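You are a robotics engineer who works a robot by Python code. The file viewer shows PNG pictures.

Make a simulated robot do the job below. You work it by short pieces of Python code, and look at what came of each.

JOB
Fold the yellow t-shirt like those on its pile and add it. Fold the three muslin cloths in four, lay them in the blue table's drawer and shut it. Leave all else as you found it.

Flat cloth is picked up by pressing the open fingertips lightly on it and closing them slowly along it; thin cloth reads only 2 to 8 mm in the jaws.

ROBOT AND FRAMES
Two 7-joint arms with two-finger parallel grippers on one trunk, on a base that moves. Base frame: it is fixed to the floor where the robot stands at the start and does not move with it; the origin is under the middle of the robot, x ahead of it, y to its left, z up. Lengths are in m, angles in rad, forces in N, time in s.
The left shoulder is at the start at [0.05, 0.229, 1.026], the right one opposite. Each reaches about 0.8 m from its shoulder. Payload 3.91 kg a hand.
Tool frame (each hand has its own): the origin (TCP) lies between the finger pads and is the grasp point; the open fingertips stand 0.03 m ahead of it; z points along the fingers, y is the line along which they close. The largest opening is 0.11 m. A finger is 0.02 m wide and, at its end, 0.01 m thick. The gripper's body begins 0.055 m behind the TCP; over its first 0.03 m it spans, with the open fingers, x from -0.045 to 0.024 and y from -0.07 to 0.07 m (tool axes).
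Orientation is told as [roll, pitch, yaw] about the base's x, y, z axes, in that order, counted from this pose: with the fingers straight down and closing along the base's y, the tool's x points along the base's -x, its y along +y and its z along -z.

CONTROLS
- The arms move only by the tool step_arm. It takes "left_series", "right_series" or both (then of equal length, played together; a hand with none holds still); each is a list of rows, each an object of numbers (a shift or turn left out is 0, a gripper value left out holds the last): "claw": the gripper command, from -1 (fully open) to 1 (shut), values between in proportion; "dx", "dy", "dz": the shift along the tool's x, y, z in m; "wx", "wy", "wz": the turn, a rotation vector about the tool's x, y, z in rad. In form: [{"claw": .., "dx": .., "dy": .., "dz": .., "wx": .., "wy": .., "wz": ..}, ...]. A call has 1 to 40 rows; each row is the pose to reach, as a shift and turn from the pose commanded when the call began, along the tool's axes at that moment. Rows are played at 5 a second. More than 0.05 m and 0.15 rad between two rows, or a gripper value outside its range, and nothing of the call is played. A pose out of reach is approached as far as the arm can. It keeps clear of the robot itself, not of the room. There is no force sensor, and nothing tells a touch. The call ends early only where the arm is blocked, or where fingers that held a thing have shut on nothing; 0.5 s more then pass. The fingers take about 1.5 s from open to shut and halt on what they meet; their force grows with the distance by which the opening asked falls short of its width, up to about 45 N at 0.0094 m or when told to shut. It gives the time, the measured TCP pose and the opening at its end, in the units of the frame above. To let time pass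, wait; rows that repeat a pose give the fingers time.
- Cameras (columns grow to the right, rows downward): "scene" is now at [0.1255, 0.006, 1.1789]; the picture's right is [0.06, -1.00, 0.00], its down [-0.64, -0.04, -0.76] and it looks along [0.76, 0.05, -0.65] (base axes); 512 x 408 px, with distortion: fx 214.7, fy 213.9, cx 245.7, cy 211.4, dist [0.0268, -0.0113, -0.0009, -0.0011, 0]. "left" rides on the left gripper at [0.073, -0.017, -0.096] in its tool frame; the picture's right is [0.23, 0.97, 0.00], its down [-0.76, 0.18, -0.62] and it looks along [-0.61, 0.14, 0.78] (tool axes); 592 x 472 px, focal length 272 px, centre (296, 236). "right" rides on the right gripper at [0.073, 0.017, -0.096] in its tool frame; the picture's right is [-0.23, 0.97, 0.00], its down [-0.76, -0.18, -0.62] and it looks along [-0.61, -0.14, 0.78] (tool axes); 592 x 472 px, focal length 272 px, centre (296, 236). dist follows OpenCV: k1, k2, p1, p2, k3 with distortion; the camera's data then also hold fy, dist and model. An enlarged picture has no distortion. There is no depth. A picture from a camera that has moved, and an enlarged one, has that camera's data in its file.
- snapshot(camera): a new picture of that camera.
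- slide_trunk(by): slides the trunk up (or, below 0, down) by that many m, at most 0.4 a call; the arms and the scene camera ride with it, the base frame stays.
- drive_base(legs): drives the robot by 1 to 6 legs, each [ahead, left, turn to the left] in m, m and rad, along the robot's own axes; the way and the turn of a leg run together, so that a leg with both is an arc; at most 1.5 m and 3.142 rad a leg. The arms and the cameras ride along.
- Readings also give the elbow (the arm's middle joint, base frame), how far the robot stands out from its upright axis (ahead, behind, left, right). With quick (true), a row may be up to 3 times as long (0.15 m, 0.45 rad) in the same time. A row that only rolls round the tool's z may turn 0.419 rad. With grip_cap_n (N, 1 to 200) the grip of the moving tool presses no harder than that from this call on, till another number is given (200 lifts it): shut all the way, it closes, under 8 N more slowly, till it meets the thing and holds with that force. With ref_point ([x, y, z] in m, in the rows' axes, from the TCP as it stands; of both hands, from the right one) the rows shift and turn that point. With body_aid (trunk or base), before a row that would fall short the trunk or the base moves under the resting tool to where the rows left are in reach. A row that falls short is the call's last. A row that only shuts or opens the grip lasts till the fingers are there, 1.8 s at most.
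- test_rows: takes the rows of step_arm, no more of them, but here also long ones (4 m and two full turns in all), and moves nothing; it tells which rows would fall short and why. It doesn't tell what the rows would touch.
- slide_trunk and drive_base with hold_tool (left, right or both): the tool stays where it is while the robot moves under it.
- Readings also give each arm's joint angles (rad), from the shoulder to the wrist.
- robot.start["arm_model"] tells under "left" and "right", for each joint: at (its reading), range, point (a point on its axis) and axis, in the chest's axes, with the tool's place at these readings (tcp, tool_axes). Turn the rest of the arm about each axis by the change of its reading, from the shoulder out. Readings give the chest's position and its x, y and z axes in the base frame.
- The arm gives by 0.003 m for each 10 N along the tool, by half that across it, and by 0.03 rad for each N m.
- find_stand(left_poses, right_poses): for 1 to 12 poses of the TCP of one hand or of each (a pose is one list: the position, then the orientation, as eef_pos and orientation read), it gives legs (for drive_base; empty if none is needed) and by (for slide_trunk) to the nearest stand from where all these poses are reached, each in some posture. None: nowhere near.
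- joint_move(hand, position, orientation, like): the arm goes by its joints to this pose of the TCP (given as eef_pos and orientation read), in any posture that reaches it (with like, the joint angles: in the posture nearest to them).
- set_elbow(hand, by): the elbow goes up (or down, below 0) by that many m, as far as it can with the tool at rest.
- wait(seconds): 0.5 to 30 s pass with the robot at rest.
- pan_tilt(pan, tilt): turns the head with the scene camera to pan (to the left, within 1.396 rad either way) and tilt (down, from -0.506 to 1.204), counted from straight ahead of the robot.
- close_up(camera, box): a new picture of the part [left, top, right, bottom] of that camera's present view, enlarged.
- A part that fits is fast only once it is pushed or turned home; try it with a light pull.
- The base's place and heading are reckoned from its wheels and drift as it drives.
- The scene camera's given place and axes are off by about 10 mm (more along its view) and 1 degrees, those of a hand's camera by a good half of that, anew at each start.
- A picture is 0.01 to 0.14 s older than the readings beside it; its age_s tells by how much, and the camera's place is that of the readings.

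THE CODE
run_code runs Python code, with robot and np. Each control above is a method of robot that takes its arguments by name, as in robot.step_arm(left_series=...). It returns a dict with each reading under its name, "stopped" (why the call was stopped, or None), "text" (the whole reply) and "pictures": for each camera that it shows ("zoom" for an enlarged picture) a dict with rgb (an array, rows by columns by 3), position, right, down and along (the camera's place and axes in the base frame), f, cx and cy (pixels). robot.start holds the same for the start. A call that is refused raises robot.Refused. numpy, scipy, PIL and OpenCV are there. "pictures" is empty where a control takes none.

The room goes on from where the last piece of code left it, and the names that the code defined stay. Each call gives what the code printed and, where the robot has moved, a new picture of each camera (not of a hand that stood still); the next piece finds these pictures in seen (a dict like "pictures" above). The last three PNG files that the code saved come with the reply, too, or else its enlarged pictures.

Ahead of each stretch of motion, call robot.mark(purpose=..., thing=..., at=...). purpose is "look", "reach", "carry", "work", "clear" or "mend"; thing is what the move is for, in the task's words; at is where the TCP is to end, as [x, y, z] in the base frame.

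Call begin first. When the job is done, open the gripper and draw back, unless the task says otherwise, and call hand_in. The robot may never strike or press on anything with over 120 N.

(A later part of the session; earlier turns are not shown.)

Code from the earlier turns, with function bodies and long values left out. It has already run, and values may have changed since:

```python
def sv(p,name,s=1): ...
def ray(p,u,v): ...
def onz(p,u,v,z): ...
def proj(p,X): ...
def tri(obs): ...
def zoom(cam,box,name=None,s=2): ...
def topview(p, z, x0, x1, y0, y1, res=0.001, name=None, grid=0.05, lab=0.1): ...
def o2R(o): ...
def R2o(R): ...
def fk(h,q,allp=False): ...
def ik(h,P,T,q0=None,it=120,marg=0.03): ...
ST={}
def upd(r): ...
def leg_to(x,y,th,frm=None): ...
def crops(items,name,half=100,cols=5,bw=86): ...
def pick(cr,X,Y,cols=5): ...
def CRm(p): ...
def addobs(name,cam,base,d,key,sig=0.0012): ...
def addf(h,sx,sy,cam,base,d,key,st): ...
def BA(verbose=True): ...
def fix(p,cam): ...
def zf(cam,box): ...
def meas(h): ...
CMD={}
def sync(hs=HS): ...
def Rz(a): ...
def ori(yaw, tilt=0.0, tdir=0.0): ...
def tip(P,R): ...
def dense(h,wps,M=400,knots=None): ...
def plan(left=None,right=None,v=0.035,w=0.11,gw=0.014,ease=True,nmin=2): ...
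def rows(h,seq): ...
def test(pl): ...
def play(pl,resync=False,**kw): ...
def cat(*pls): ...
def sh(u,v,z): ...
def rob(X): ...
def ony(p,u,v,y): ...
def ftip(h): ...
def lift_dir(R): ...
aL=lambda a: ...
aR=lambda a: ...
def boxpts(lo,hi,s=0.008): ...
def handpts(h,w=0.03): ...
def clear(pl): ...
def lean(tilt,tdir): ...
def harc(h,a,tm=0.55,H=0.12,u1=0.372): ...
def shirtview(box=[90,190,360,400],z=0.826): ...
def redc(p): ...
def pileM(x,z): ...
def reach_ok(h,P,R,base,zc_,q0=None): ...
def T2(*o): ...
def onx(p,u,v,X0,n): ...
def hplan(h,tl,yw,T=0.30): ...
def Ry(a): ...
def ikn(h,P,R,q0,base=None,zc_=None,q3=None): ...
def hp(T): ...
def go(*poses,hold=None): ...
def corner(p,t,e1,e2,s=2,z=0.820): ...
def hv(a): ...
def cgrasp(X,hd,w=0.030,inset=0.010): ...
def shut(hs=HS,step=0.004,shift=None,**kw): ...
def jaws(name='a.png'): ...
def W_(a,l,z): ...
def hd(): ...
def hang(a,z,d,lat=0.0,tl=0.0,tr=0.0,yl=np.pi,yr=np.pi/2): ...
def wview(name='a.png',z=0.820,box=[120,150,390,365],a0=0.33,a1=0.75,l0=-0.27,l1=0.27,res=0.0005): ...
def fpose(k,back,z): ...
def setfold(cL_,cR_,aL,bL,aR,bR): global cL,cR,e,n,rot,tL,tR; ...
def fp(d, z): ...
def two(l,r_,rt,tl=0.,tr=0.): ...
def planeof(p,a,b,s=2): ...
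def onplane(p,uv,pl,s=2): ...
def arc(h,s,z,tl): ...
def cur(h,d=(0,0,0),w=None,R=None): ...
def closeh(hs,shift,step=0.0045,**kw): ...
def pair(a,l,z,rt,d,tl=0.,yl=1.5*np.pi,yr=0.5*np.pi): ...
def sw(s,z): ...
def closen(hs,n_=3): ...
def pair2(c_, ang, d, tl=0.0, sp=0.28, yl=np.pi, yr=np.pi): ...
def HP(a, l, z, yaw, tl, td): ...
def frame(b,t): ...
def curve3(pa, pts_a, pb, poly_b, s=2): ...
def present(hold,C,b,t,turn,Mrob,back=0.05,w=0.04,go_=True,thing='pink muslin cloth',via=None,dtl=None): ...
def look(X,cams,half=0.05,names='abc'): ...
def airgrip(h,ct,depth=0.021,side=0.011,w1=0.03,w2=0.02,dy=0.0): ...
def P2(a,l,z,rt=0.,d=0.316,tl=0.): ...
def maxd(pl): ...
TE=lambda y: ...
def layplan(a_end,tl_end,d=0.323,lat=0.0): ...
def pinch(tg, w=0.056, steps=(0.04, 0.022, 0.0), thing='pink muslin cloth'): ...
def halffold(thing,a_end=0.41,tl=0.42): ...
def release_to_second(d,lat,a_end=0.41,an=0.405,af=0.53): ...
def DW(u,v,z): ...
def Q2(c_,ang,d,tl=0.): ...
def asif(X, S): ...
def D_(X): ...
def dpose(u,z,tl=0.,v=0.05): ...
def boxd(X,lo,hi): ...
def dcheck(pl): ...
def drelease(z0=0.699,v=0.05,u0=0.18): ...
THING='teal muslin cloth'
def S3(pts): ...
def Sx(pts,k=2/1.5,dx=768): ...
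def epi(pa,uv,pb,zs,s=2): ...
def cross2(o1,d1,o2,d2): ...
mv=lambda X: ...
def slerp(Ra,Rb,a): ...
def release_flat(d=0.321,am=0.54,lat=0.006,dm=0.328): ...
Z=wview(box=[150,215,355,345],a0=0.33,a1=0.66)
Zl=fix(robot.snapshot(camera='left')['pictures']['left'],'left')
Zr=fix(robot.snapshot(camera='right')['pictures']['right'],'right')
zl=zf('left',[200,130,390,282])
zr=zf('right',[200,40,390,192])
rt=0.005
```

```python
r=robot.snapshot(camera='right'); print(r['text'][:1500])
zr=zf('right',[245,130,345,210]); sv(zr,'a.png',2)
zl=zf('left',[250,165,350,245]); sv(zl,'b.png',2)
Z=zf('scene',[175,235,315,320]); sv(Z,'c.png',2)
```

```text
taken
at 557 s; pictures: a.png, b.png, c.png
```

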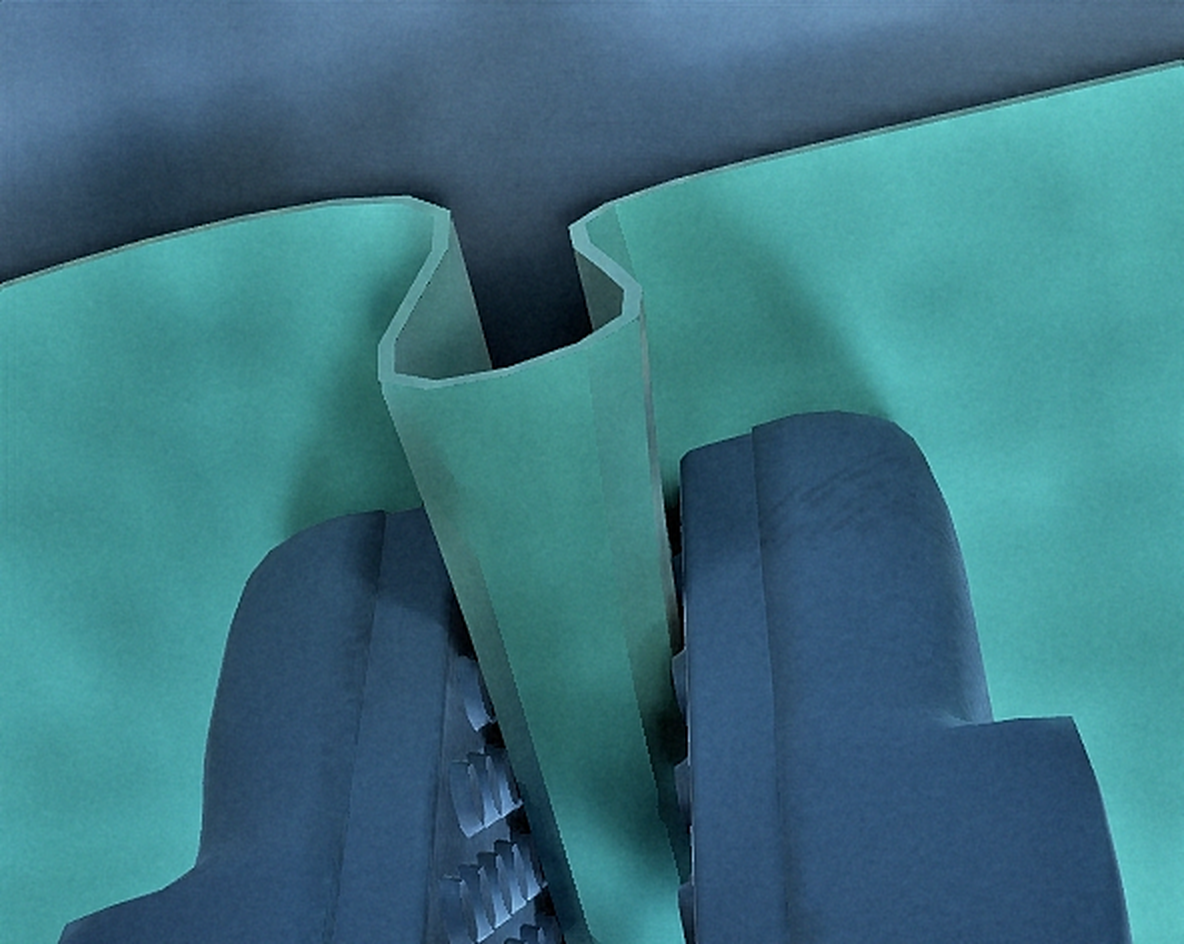

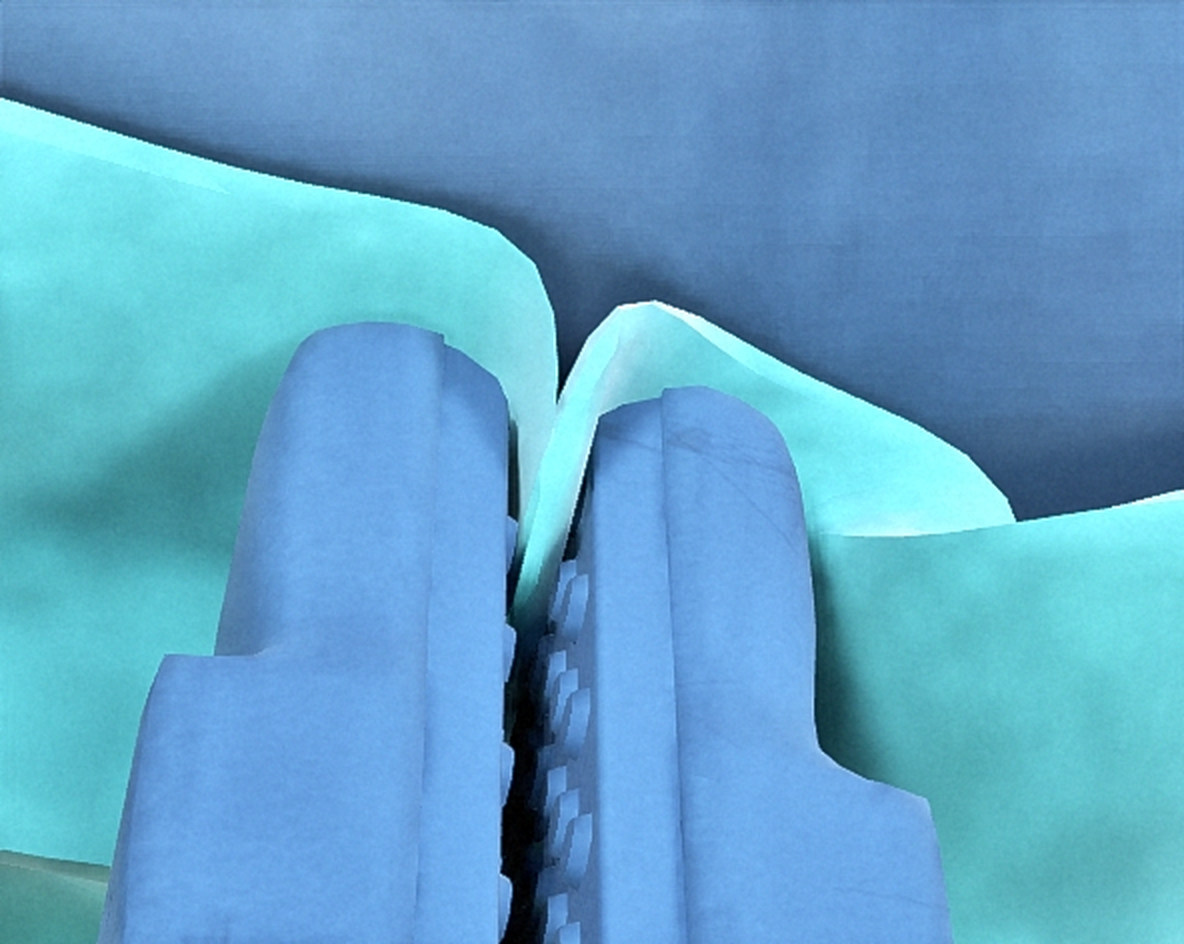

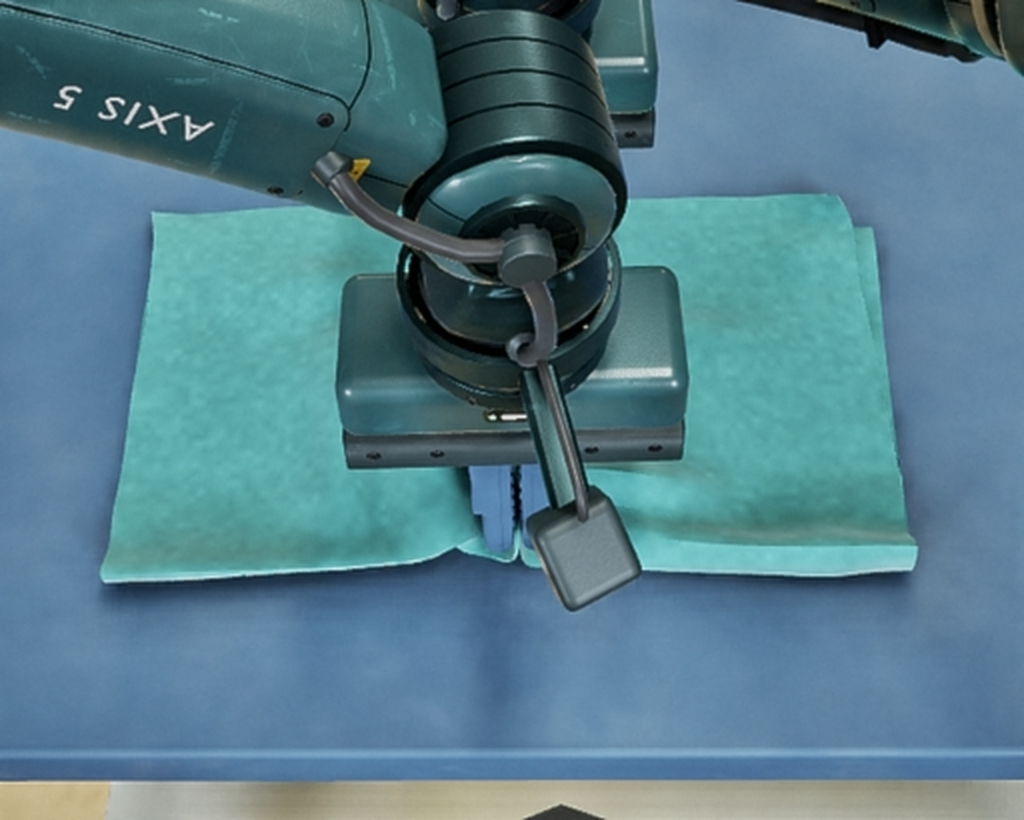

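```python
for n,(u,v),z in [('NL',(102,580),0.826),('NR',(917,556),0.83),('FL',(153,212),0.821),('FR',(838,196),0.823),('FRb',(873,228),0.82),('hand',(517,550),0.82)]:
    print(n,rob(onz(Z,u/2,v/2,z)))
for u,v,z in [(385,385,0.838),(638,310,0.838),(450,212,0.822),(572,228,0.822)]: print(rob(onz(zr,u/2,v/2,z)))
print(rob(ftip('left')),rob(ftip('right')))
```

```text
NL [0.3926 0.1574 0.826 ]
NR [ 0.3924 -0.1388  0.83  ]
FL [0.564  0.1663 0.821 ]
FR [ 0.5624 -0.1398  0.823 ]
FRb [ 0.5467 -0.1529  0.82  ]
hand [0.4033 0.0063 0.82  ]
[0.5667 0.0117 0.838 ]
[0.5673 0.0022 0.838 ]
[0.5666 0.0099 0.822 ]
[0.5649 0.0053 0.822 ]
[0.411  0.0065 0.8192] [0.544  0.007  0.8182]
at 557 s; pictures: none, as the robot has not moved
```

```python
R=CMD['right'][1]
T_=lambda a,l,z: tip(W_(a,l,z),R)
seq=[(T_(0.544,0.007,0.8195),R,0.014),(T_(0.544,0.008,0.823),R,0.022),(T_(0.544,0.011,0.825),R,0.028),(T_(0.544,0.013,0.823),R,0.028),(T_(0.544,0.013,0.8205),R,0.028),(T_(0.544,0.013,0.8182),R,0.028)]
robot.mark(purpose='mend',thing=THING,at=list(seq[-1][0])); play({'right':seq})
zr=zf('right',[225,110,365,222]); sv(zr,'a.png',2)
```

```text
right pos [0.9615 0.7561 0.8489] err [-0.0007  0.0002  0.0007] rot [-0.002   0.0001 -0.0016] w 0.028 q [1.262, -0.082, -1.765, 0.716, -1.655, 1.234, 0.836] elb [0.7459, 0.573, 1.1401]
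t 558.9 chest [0.4174, 0.7805, 1.2372]
at 559 s; pictures: scene, right, a.png
```

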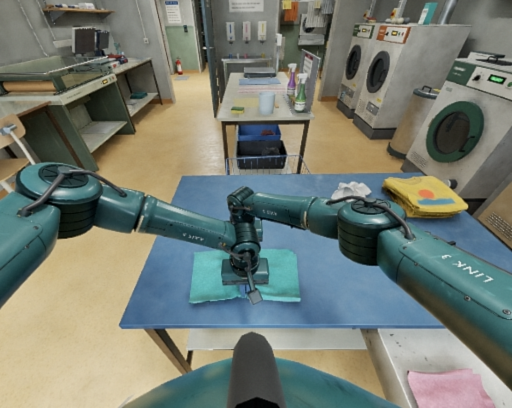

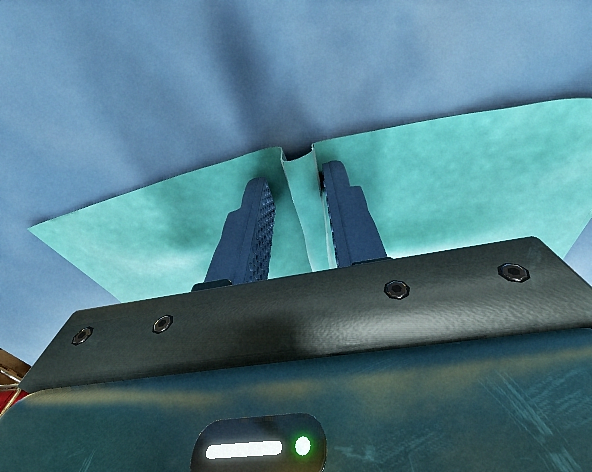

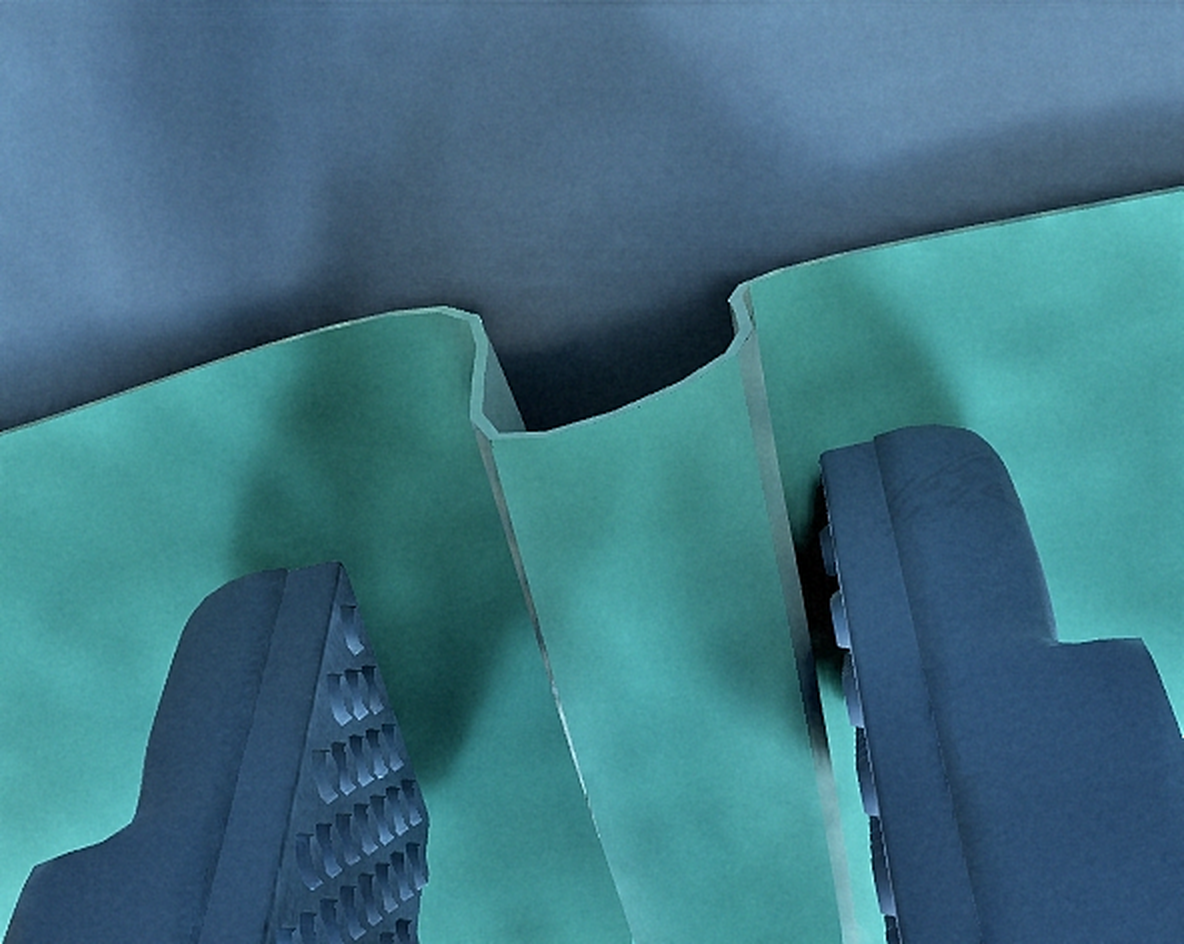

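```python
P,R=CMD['right']
robot.mark(purpose='work',thing=THING,at=list(P))
play({'right':[(P,R,0.018),(P,R,0.0)]})
zr=zf('right',[225,110,365,222]); sv(zr,'a.png',2)
```

```text
right pos [0.9617 0.7564 0.8503] err [-0.0005  0.0005  0.0021] rot [-0.0002 -0.003   0.0004] w 0.009 q [1.265, -0.079, -1.765, 0.724, -1.656, 1.232, 0.841] elb [0.7461, 0.5719, 1.1408]
t 560.7 chest [0.4171, 0.7805, 1.2372]
at 561 s; pictures: scene, right, a.png
```

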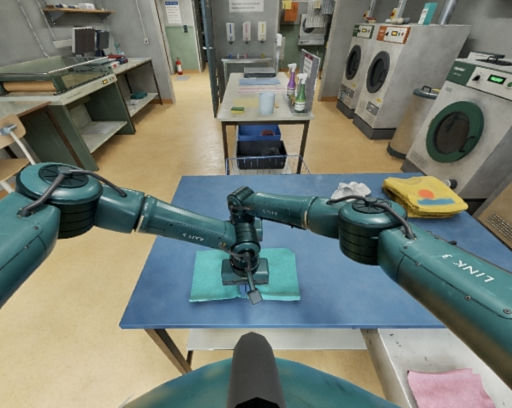

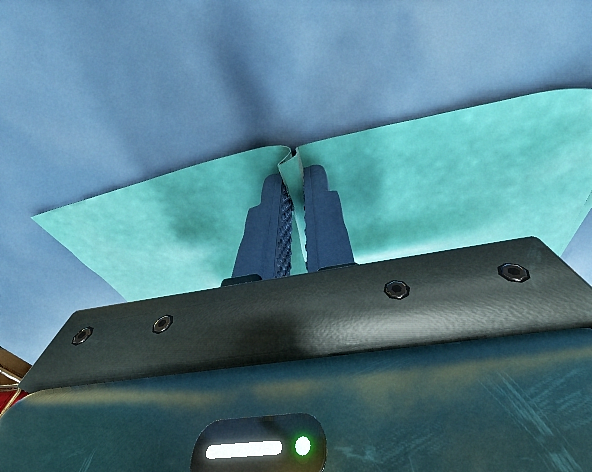

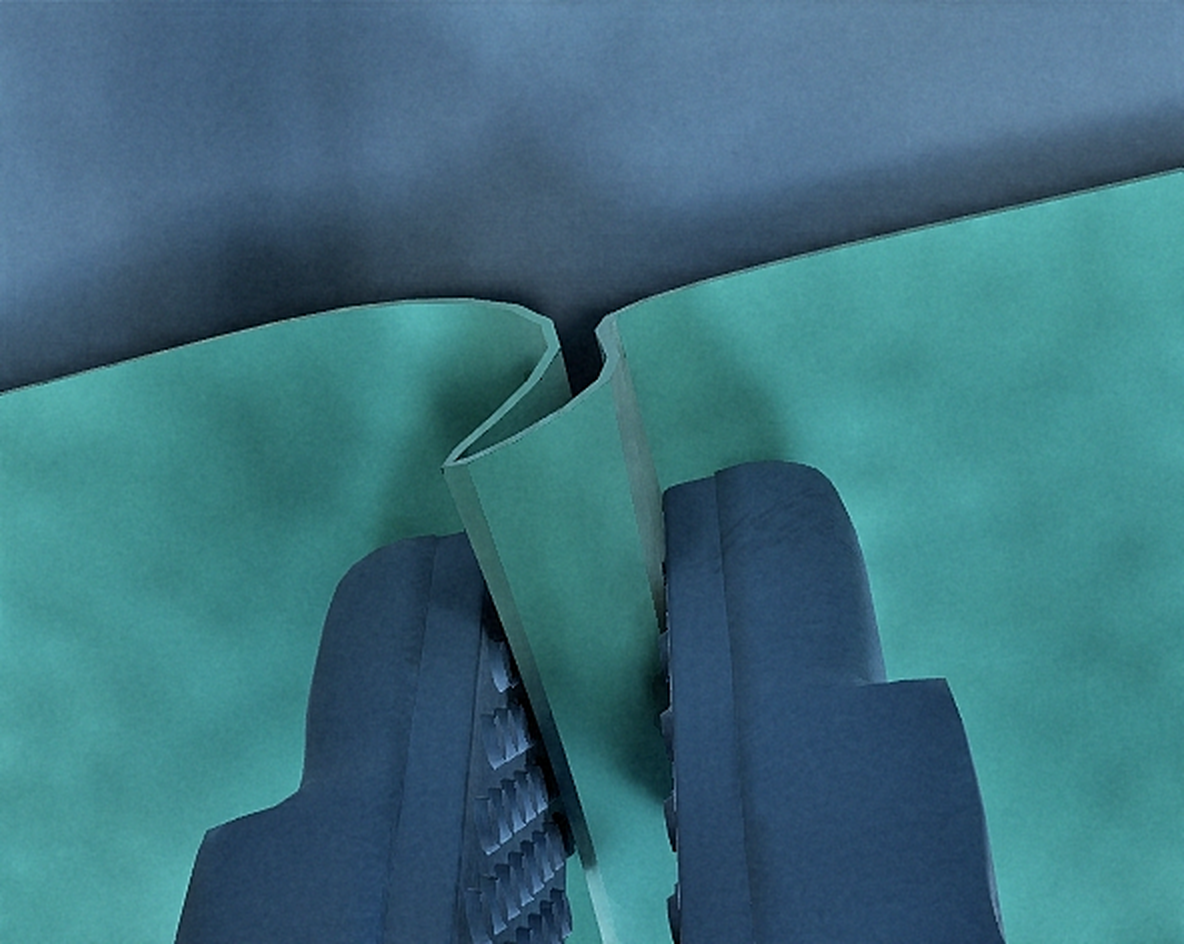

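```python
R=CMD['right'][1]
robot.mark(purpose='mend',thing=THING,at=list(T_(0.544,0.012,0.8215)))
play({'right':[(T_(0.544,0.013,0.8205),R,0.016),(T_(0.543,0.013,0.823),R,0.016),(T_(0.538,0.0125,0.8235),R,0.016),(T_(0.533,0.012,0.823),R,0.016),(T_(0.532,0.012,0.8215),R,0.016)]})
P,R=CMD['right']
play({'right':[(P,R,0.0)]},grip_cap_n=2)
zr=zf('right',[225,110,365,222]); sv(zr,'a.png',2)
```

```text
right pos [0.9497 0.7555 0.8514] err [-0.0004 -0.0002 -0.0001] rot [-0.0019  0.0021  0.0004] w 0.016 q [1.274, -0.031, -1.773, 0.833, -1.667, 1.234, 0.904] elb [0.7479, 0.5581, 1.1429]
t 562.1 chest [0.4175, 0.7806, 1.2371]
right pos [0.9505 0.7557 0.8517] err [0.0004 0.     0.0002] rot [0.0002 0.004  0.0004] w 0.0125 q [1.274, -0.035, -1.773, 0.826, -1.667, 1.236, 0.901] elb [0.7481, 0.5589, 1.1431]
t 562.9 chest [0.4175, 0.7805, 1.2371]
at 563 s; pictures: scene, right, a.png
```

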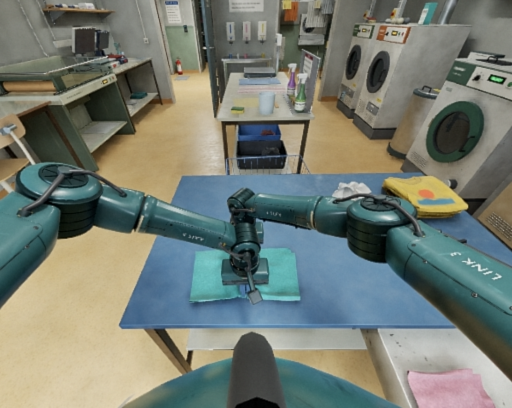

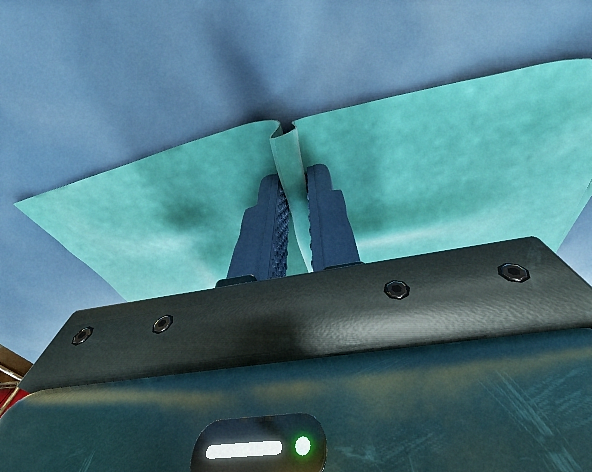

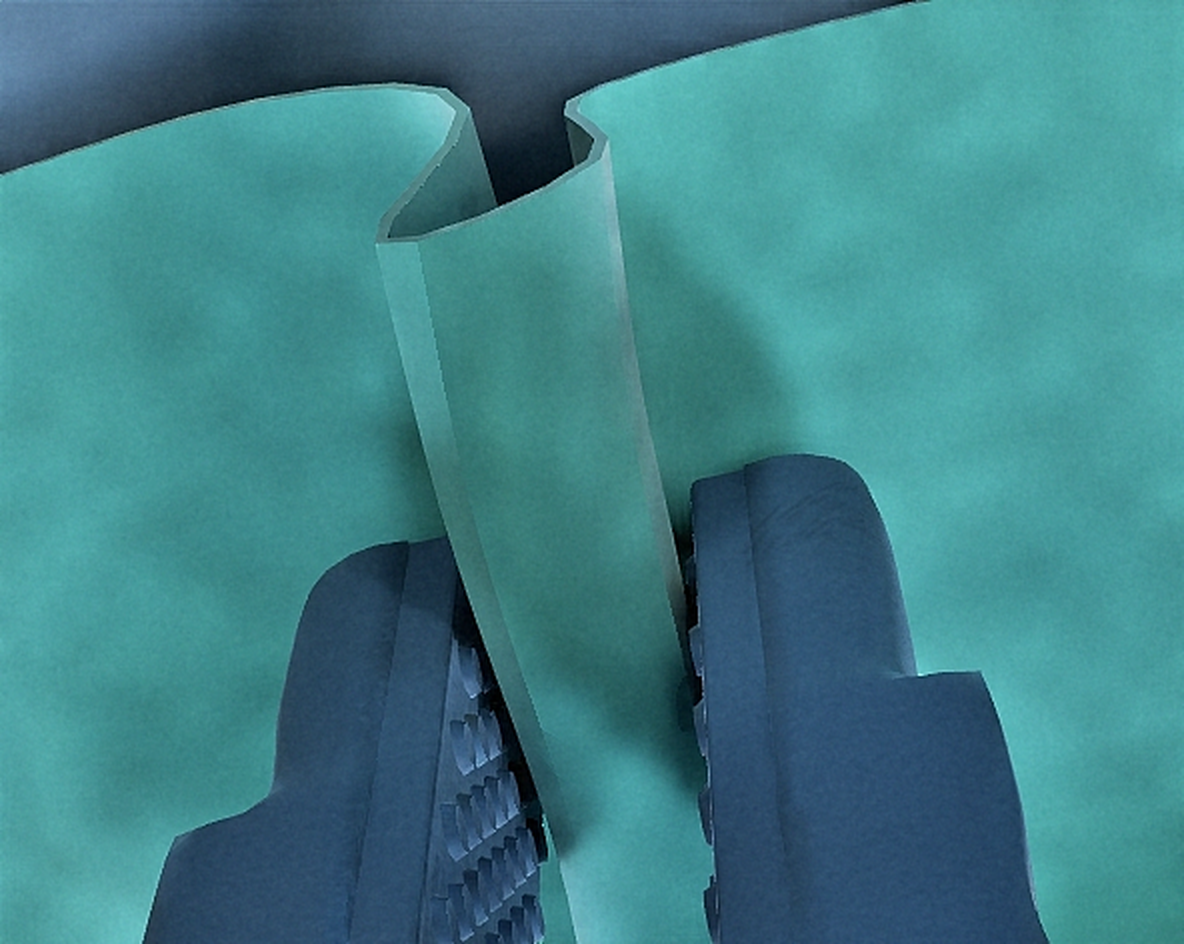

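```python
R=CMD['right'][1]
play({'right':[(T_(0.532+0.0025*i,0.012,0.8215),R,0.0) for i in range(1,6)]})
zr=zf('right',[225,110,365,222]); sv(zr,'a.png',2)
```

```text
right pos [0.9616 0.7552 0.852 ] err [-0.001   0.0003  0.0005] rot [-0.0017  0.0051 -0.0006] w 0.0125 q [1.267, -0.077, -1.761, 0.723, -1.651, 1.243, 0.833] elb [0.747, 0.572, 1.142]
t 564.2 chest [0.4175, 0.7805, 1.2371]
at 564 s; pictures: scene, right, a.png
```

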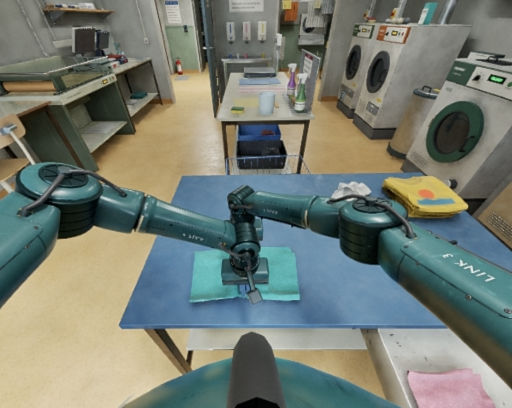

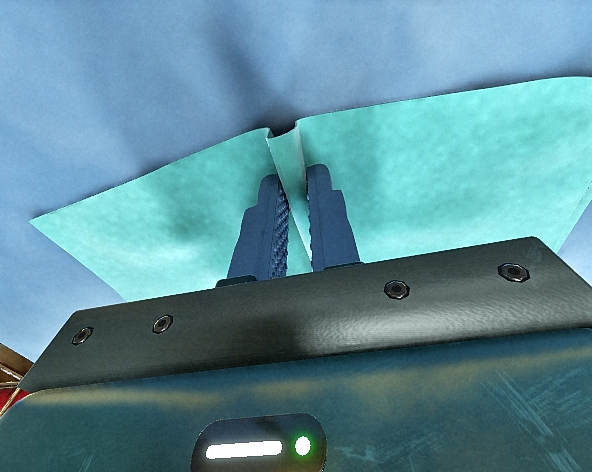

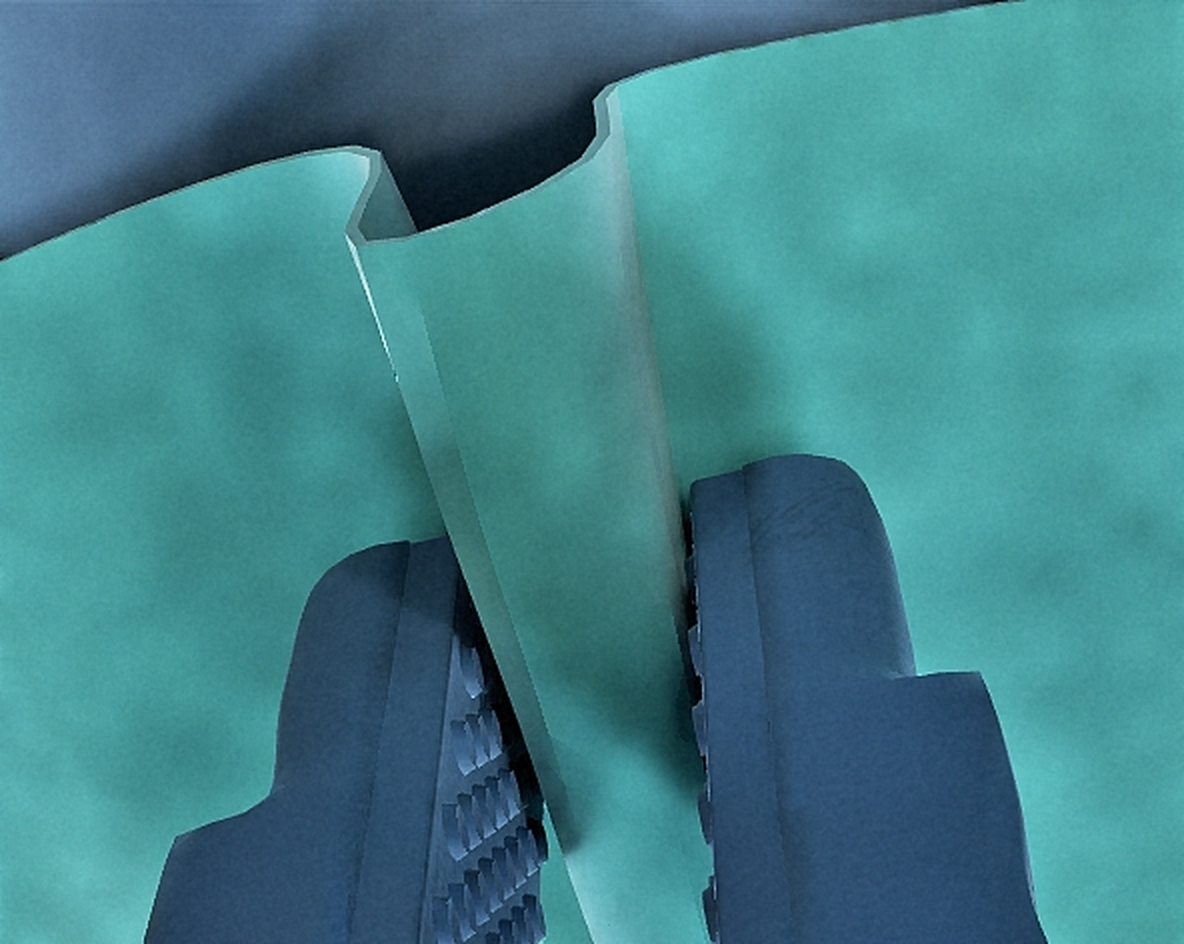

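```python
R=CMD['right'][1]
play({'right':[(T_(0.5445+0.002*i,0.012,0.8215),R,0.0) for i in range(1,5)]})
zr=zf('right',[225,110,365,222]); sv(zr,'a.png',2)
zl=zf('left',[230,150,370,262]); sv(zl,'b.png',2); print(meas('left')[0]-CMD['left'][0],ST['left_gripper_width'])
```

```text
right pos [0.9693 0.7541 0.8521] err [-0.0013 -0.0002  0.0006] rot [-0.0021 -0.0019 -0.0006] w 0.0032 q [1.264, -0.101, -1.756, 0.66, -1.648, 1.239, 0.798] elb [0.7459, 0.5799, 1.141]
t 565.4 chest [0.4173, 0.7805, 1.2372]
[ 0.0003 -0.0008  0.0012] 0.0025
at 565 s; pictures: scene, right, a.png, b.png
```

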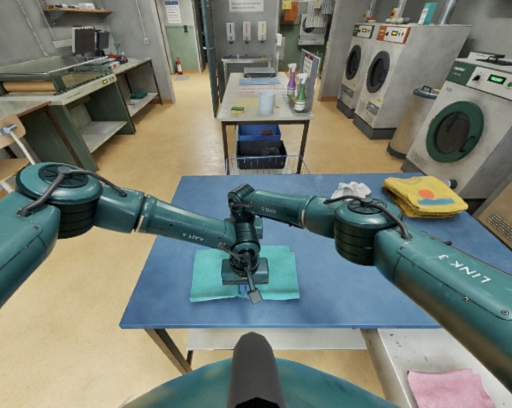

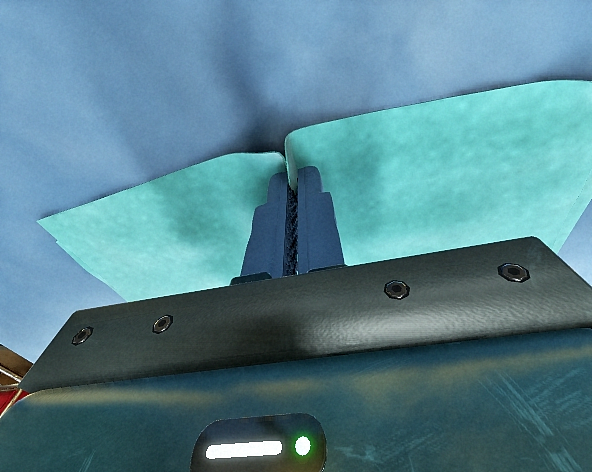

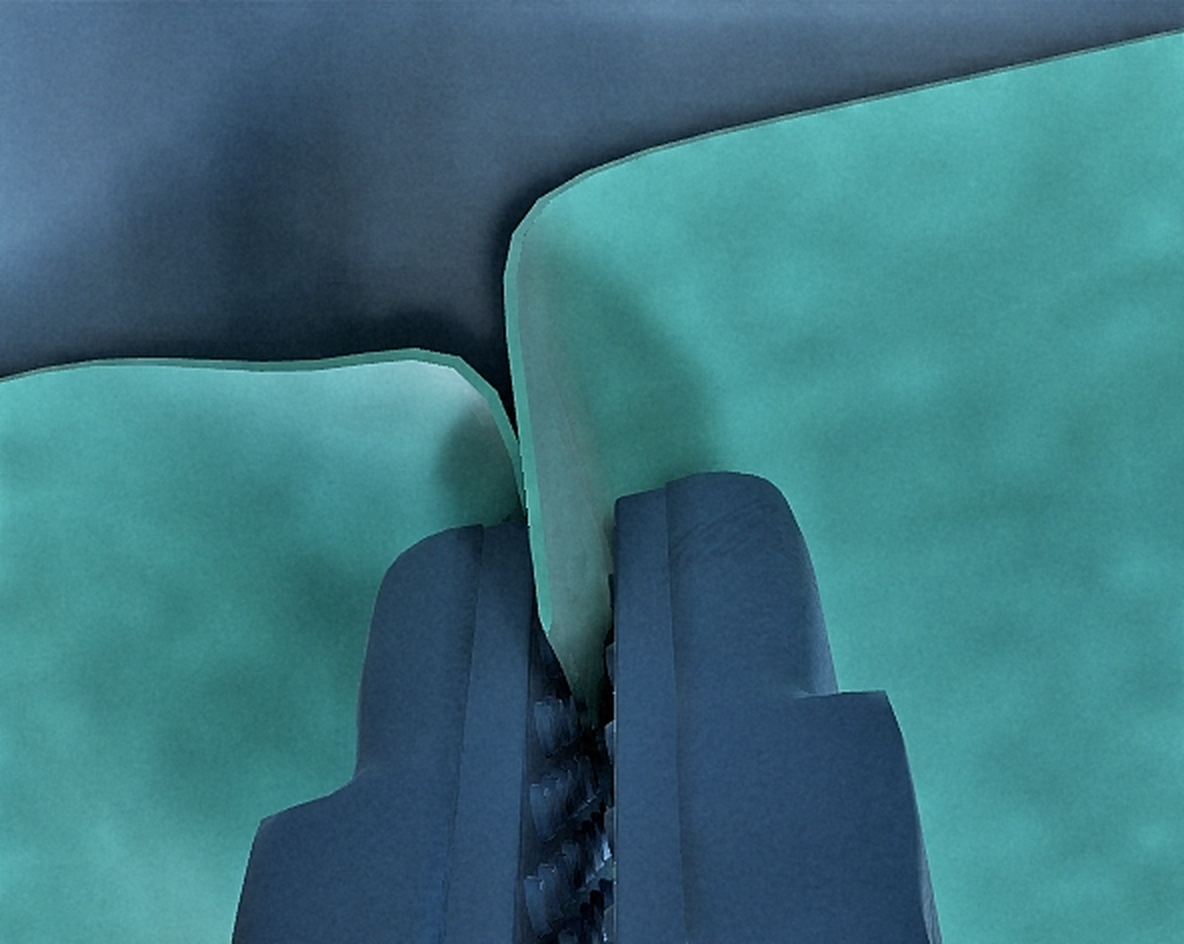

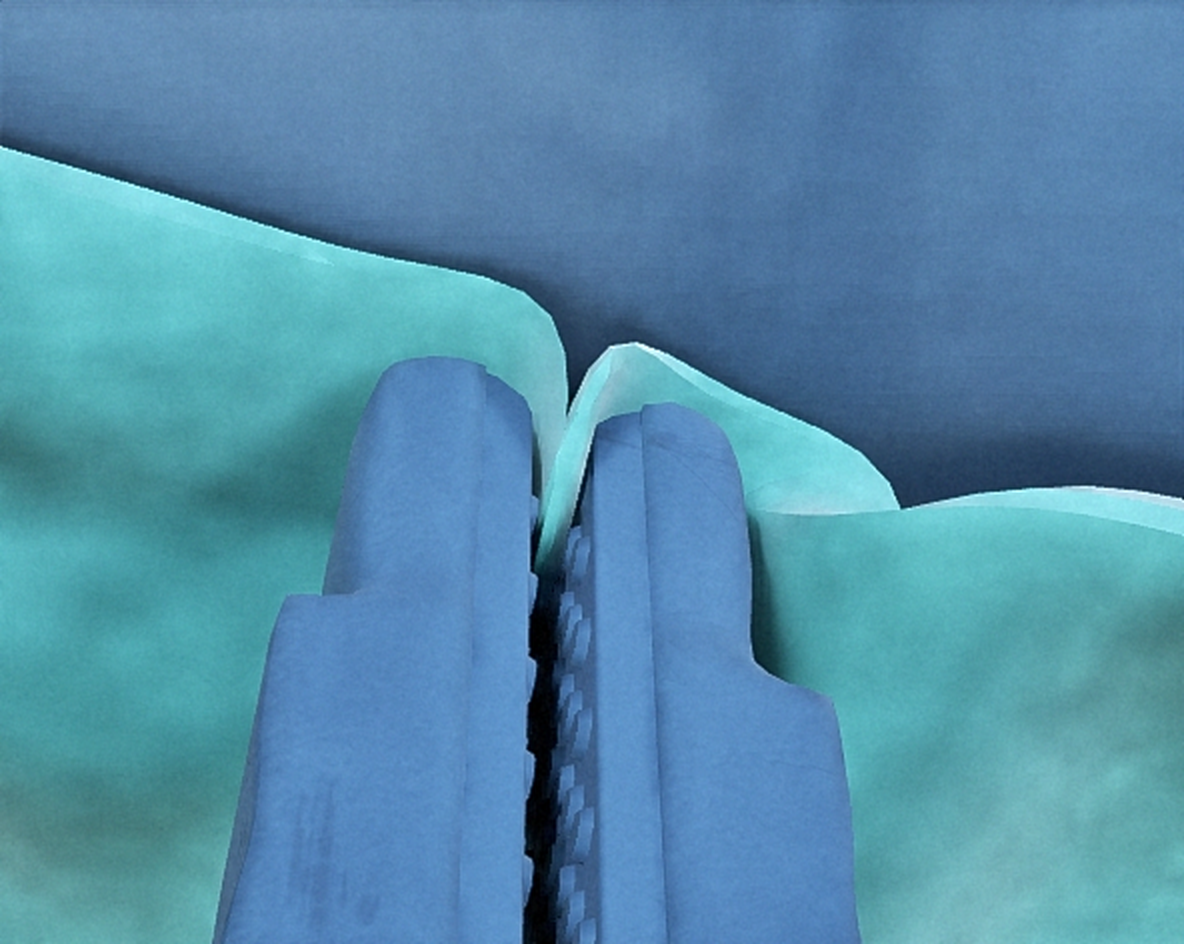

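```python
Zr=fix(robot.snapshot(camera='right')['pictures']['right'],'right')
zz=zf('right',[20,190,120,270]); sv(zz,'a.png',1.5)
for u,v in [(38,220),(56,241),(230,153),(290,132),(560,80)]: print(rob(onz(Zr,u,v,0.821)))
Z=zf('scene',[175,235,315,320]); sv(Z,'c.png',2)
```

```text
[0.5648 0.1648 0.821 ]
[0.549  0.1666 0.821 ]
[0.5767 0.0411 0.821 ]
[0.5797 0.0101 0.821 ]
[ 0.5744 -0.105   0.821 ]
at 565 s; pictures: a.png, c.png
```

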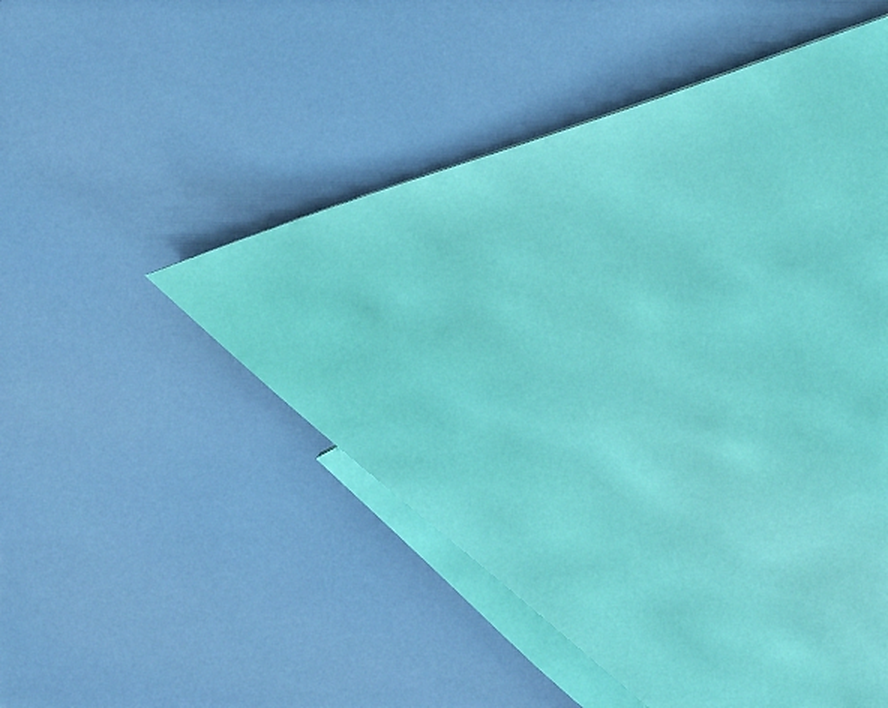

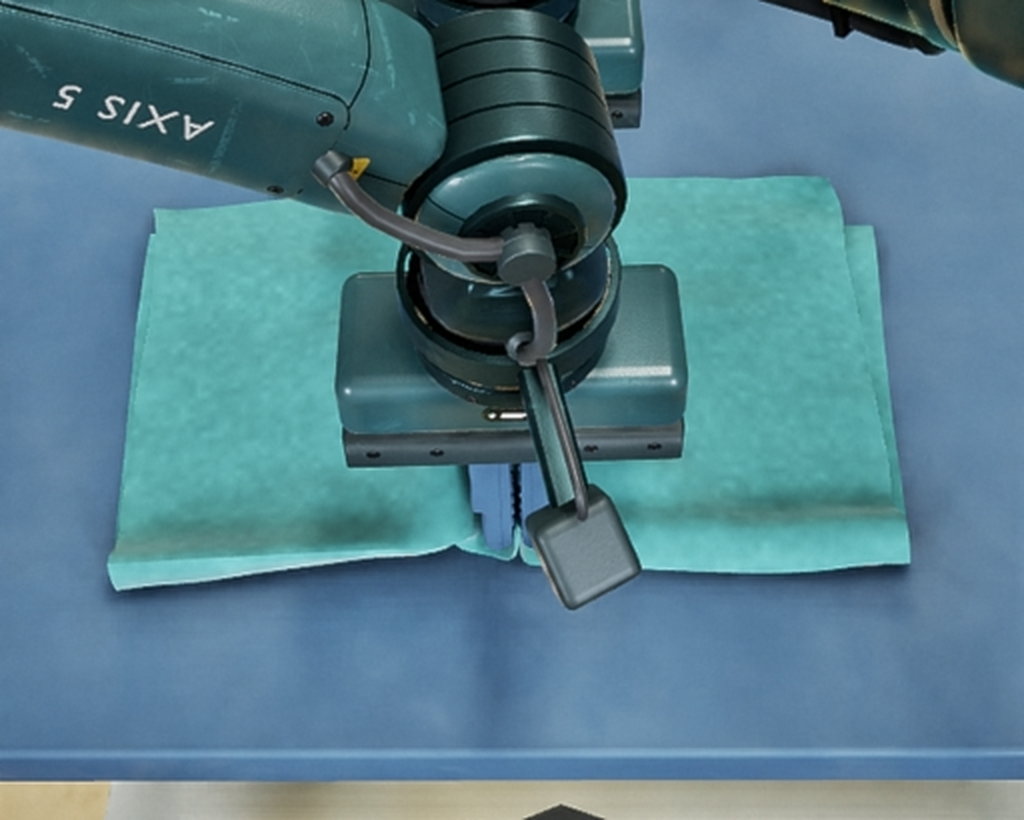

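```python
R=CMD['right'][1]
robot.mark(purpose='mend',thing=THING,at=list(T_(0.535,0.0105,0.8188)))
play({'right':[(T_(0.549,0.012,0.8215),R,0.0),(T_(0.5455,0.0115,0.8215),R,0.0)]})
play({'right':[(T_(0.5455,0.0115,0.8215),R,0.009),(T_(0.542,0.011,0.822),R,0.009),(T_(0.538,0.0105,0.822),R,0.009),(T_(0.535,0.0105,0.8212),R,0.009),(T_(0.535,0.0105,0.8188),R,0.009),(T_(0.535,0.0105,0.8188),R,0.0)]},grip_cap_n=200)
zr=zf('right',[225,100,365,212]); sv(zr,'a.png',2)
Z=zf('scene',[175,235,315,320]); sv(Z,'c.png',2)
```

```text
right pos [0.9631 0.7541 0.8521] err [-0.0005 -0.0002  0.0006] rot [ 0.      0.     -0.0006] w 0.0032 q [1.269, -0.073, -1.761, 0.724, -1.653, 1.236, 0.833] elb [0.7471, 0.571, 1.1421]
t 566.6 chest [0.4175, 0.7804, 1.2371]
right pos [0.9522 0.754  0.8494] err [-0.0008  0.      0.0006] rot [-0.0002 -0.003  -0.0006] w 0.003 q [1.271, -0.035, -1.773, 0.817, -1.67, 1.227, 0.894] elb [0.7469, 0.5591, 1.1419]
t 568.5 chest [0.4175, 0.7806, 1.2372]
at 569 s; pictures: scene, right, a.png, c.png
```

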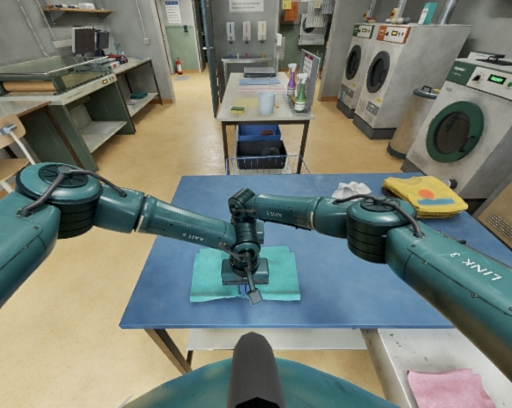

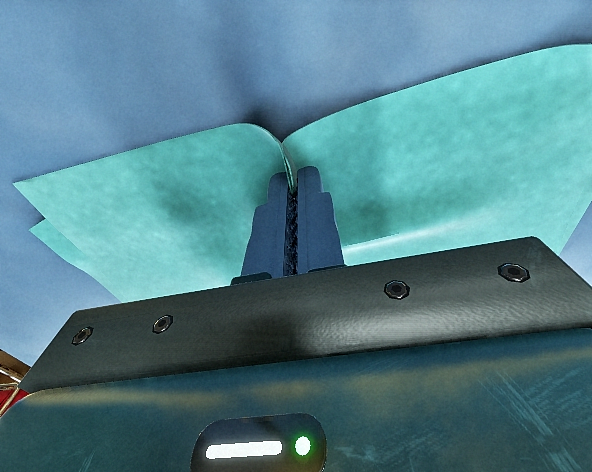

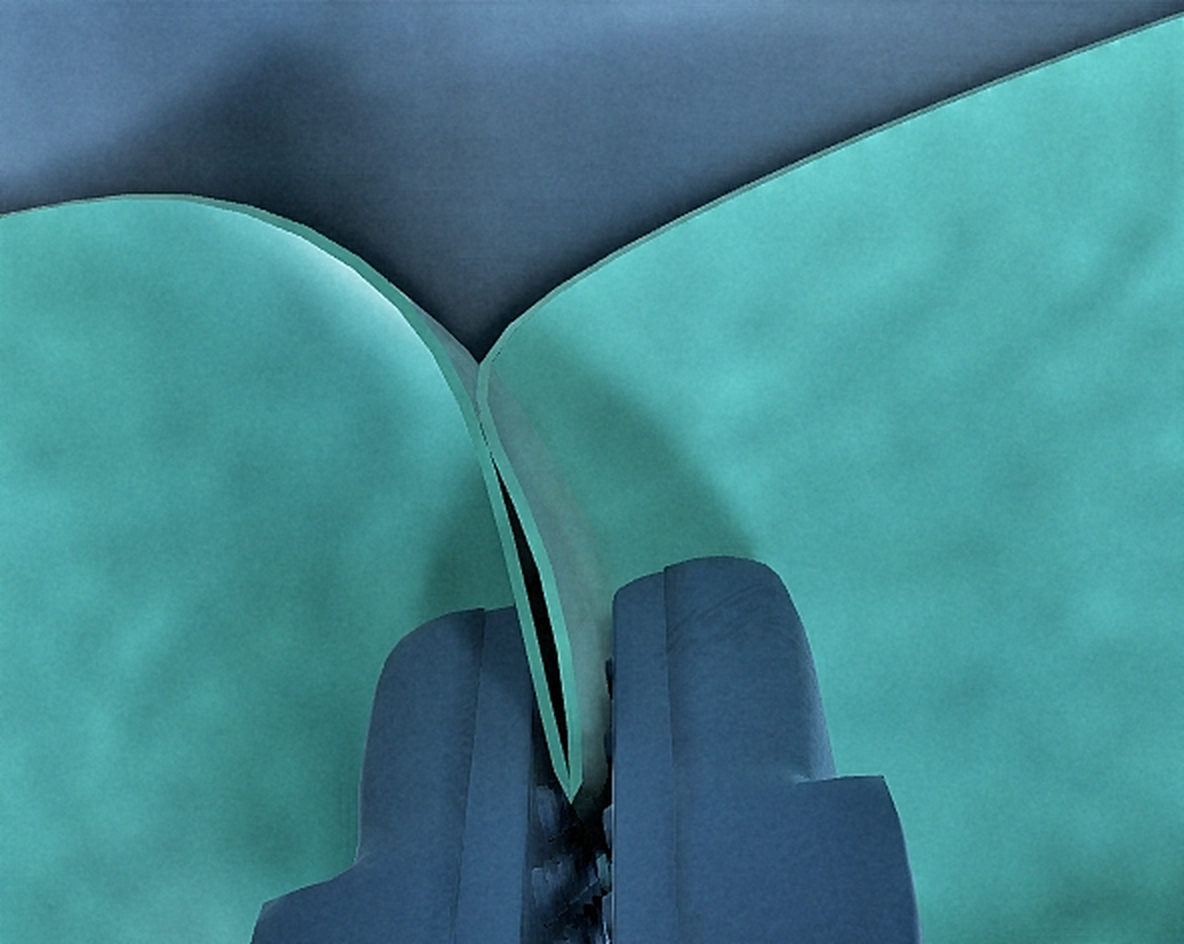

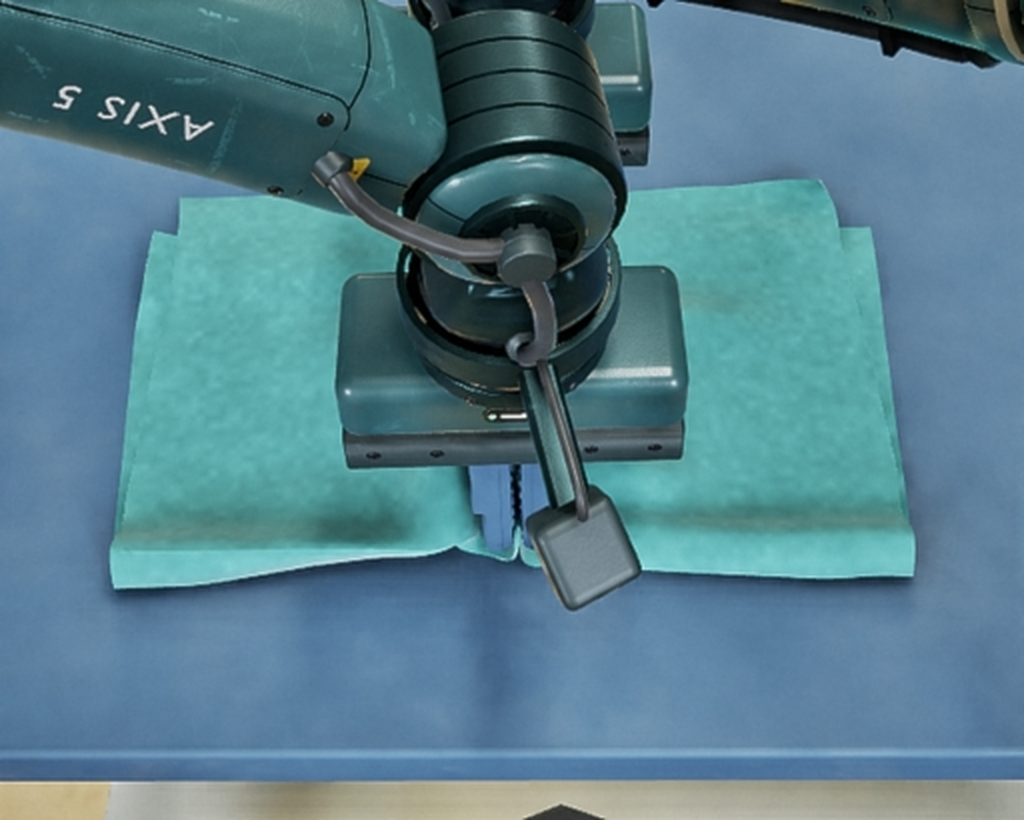

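```python
gl,gr=ftip('left'),ftip('right'); m=(gl+gr)/2; D2=float(np.linalg.norm((gl-gr)[:2]))+0.004; ang0=np.arctan2(*(gr-gl)[[1,0]]); print(D2,ang0-hd())
w1=Q2([m[0],m[1],0.905],ang0-0.01,D2)
pl=plan(left=[(*w1[0],0.0)],right=[(*w1[1],0.0)],v=0.022); r=test(pl); c_=clear(pl)
if 'every row' in r['text'] and c_>0.02:
    robot.mark(purpose='work',thing=THING,at=list(w1[1][0])); play(pl)
Z=zf('scene',[175,235,315,320]); sv(Z,'c.png',2)
```

```text
0.1280644993541666 0.03224688243525368
6 rows: every row is in reach
hand-hand min 0.034 (end 0.038), lowest body z 0.911
left pos [0.8266 0.7589 0.9354] err [-0.0005  0.      0.0004] rot [ 0.002  -0.0001 -0.0032] w 0.0025 q [1.656, 0.197, -2.035, 1.677, -1.529, 1.119, -1.669] elb [0.7929, 1.028, 1.2558]
right pos [0.9552 0.7529 0.9349] err [ 0.0002 -0.0004 -0.0001] rot [-0.0019  0.0031 -0.0018] w 0.003 q [1.419, 0.037, -1.717, 0.991, -1.614, 1.365, 0.946] elb [0.758, 0.5362, 1.188]
t 570.2 chest [0.4178, 0.7805, 1.2384]
at 570 s; pictures: scene, right, left, c.png
```

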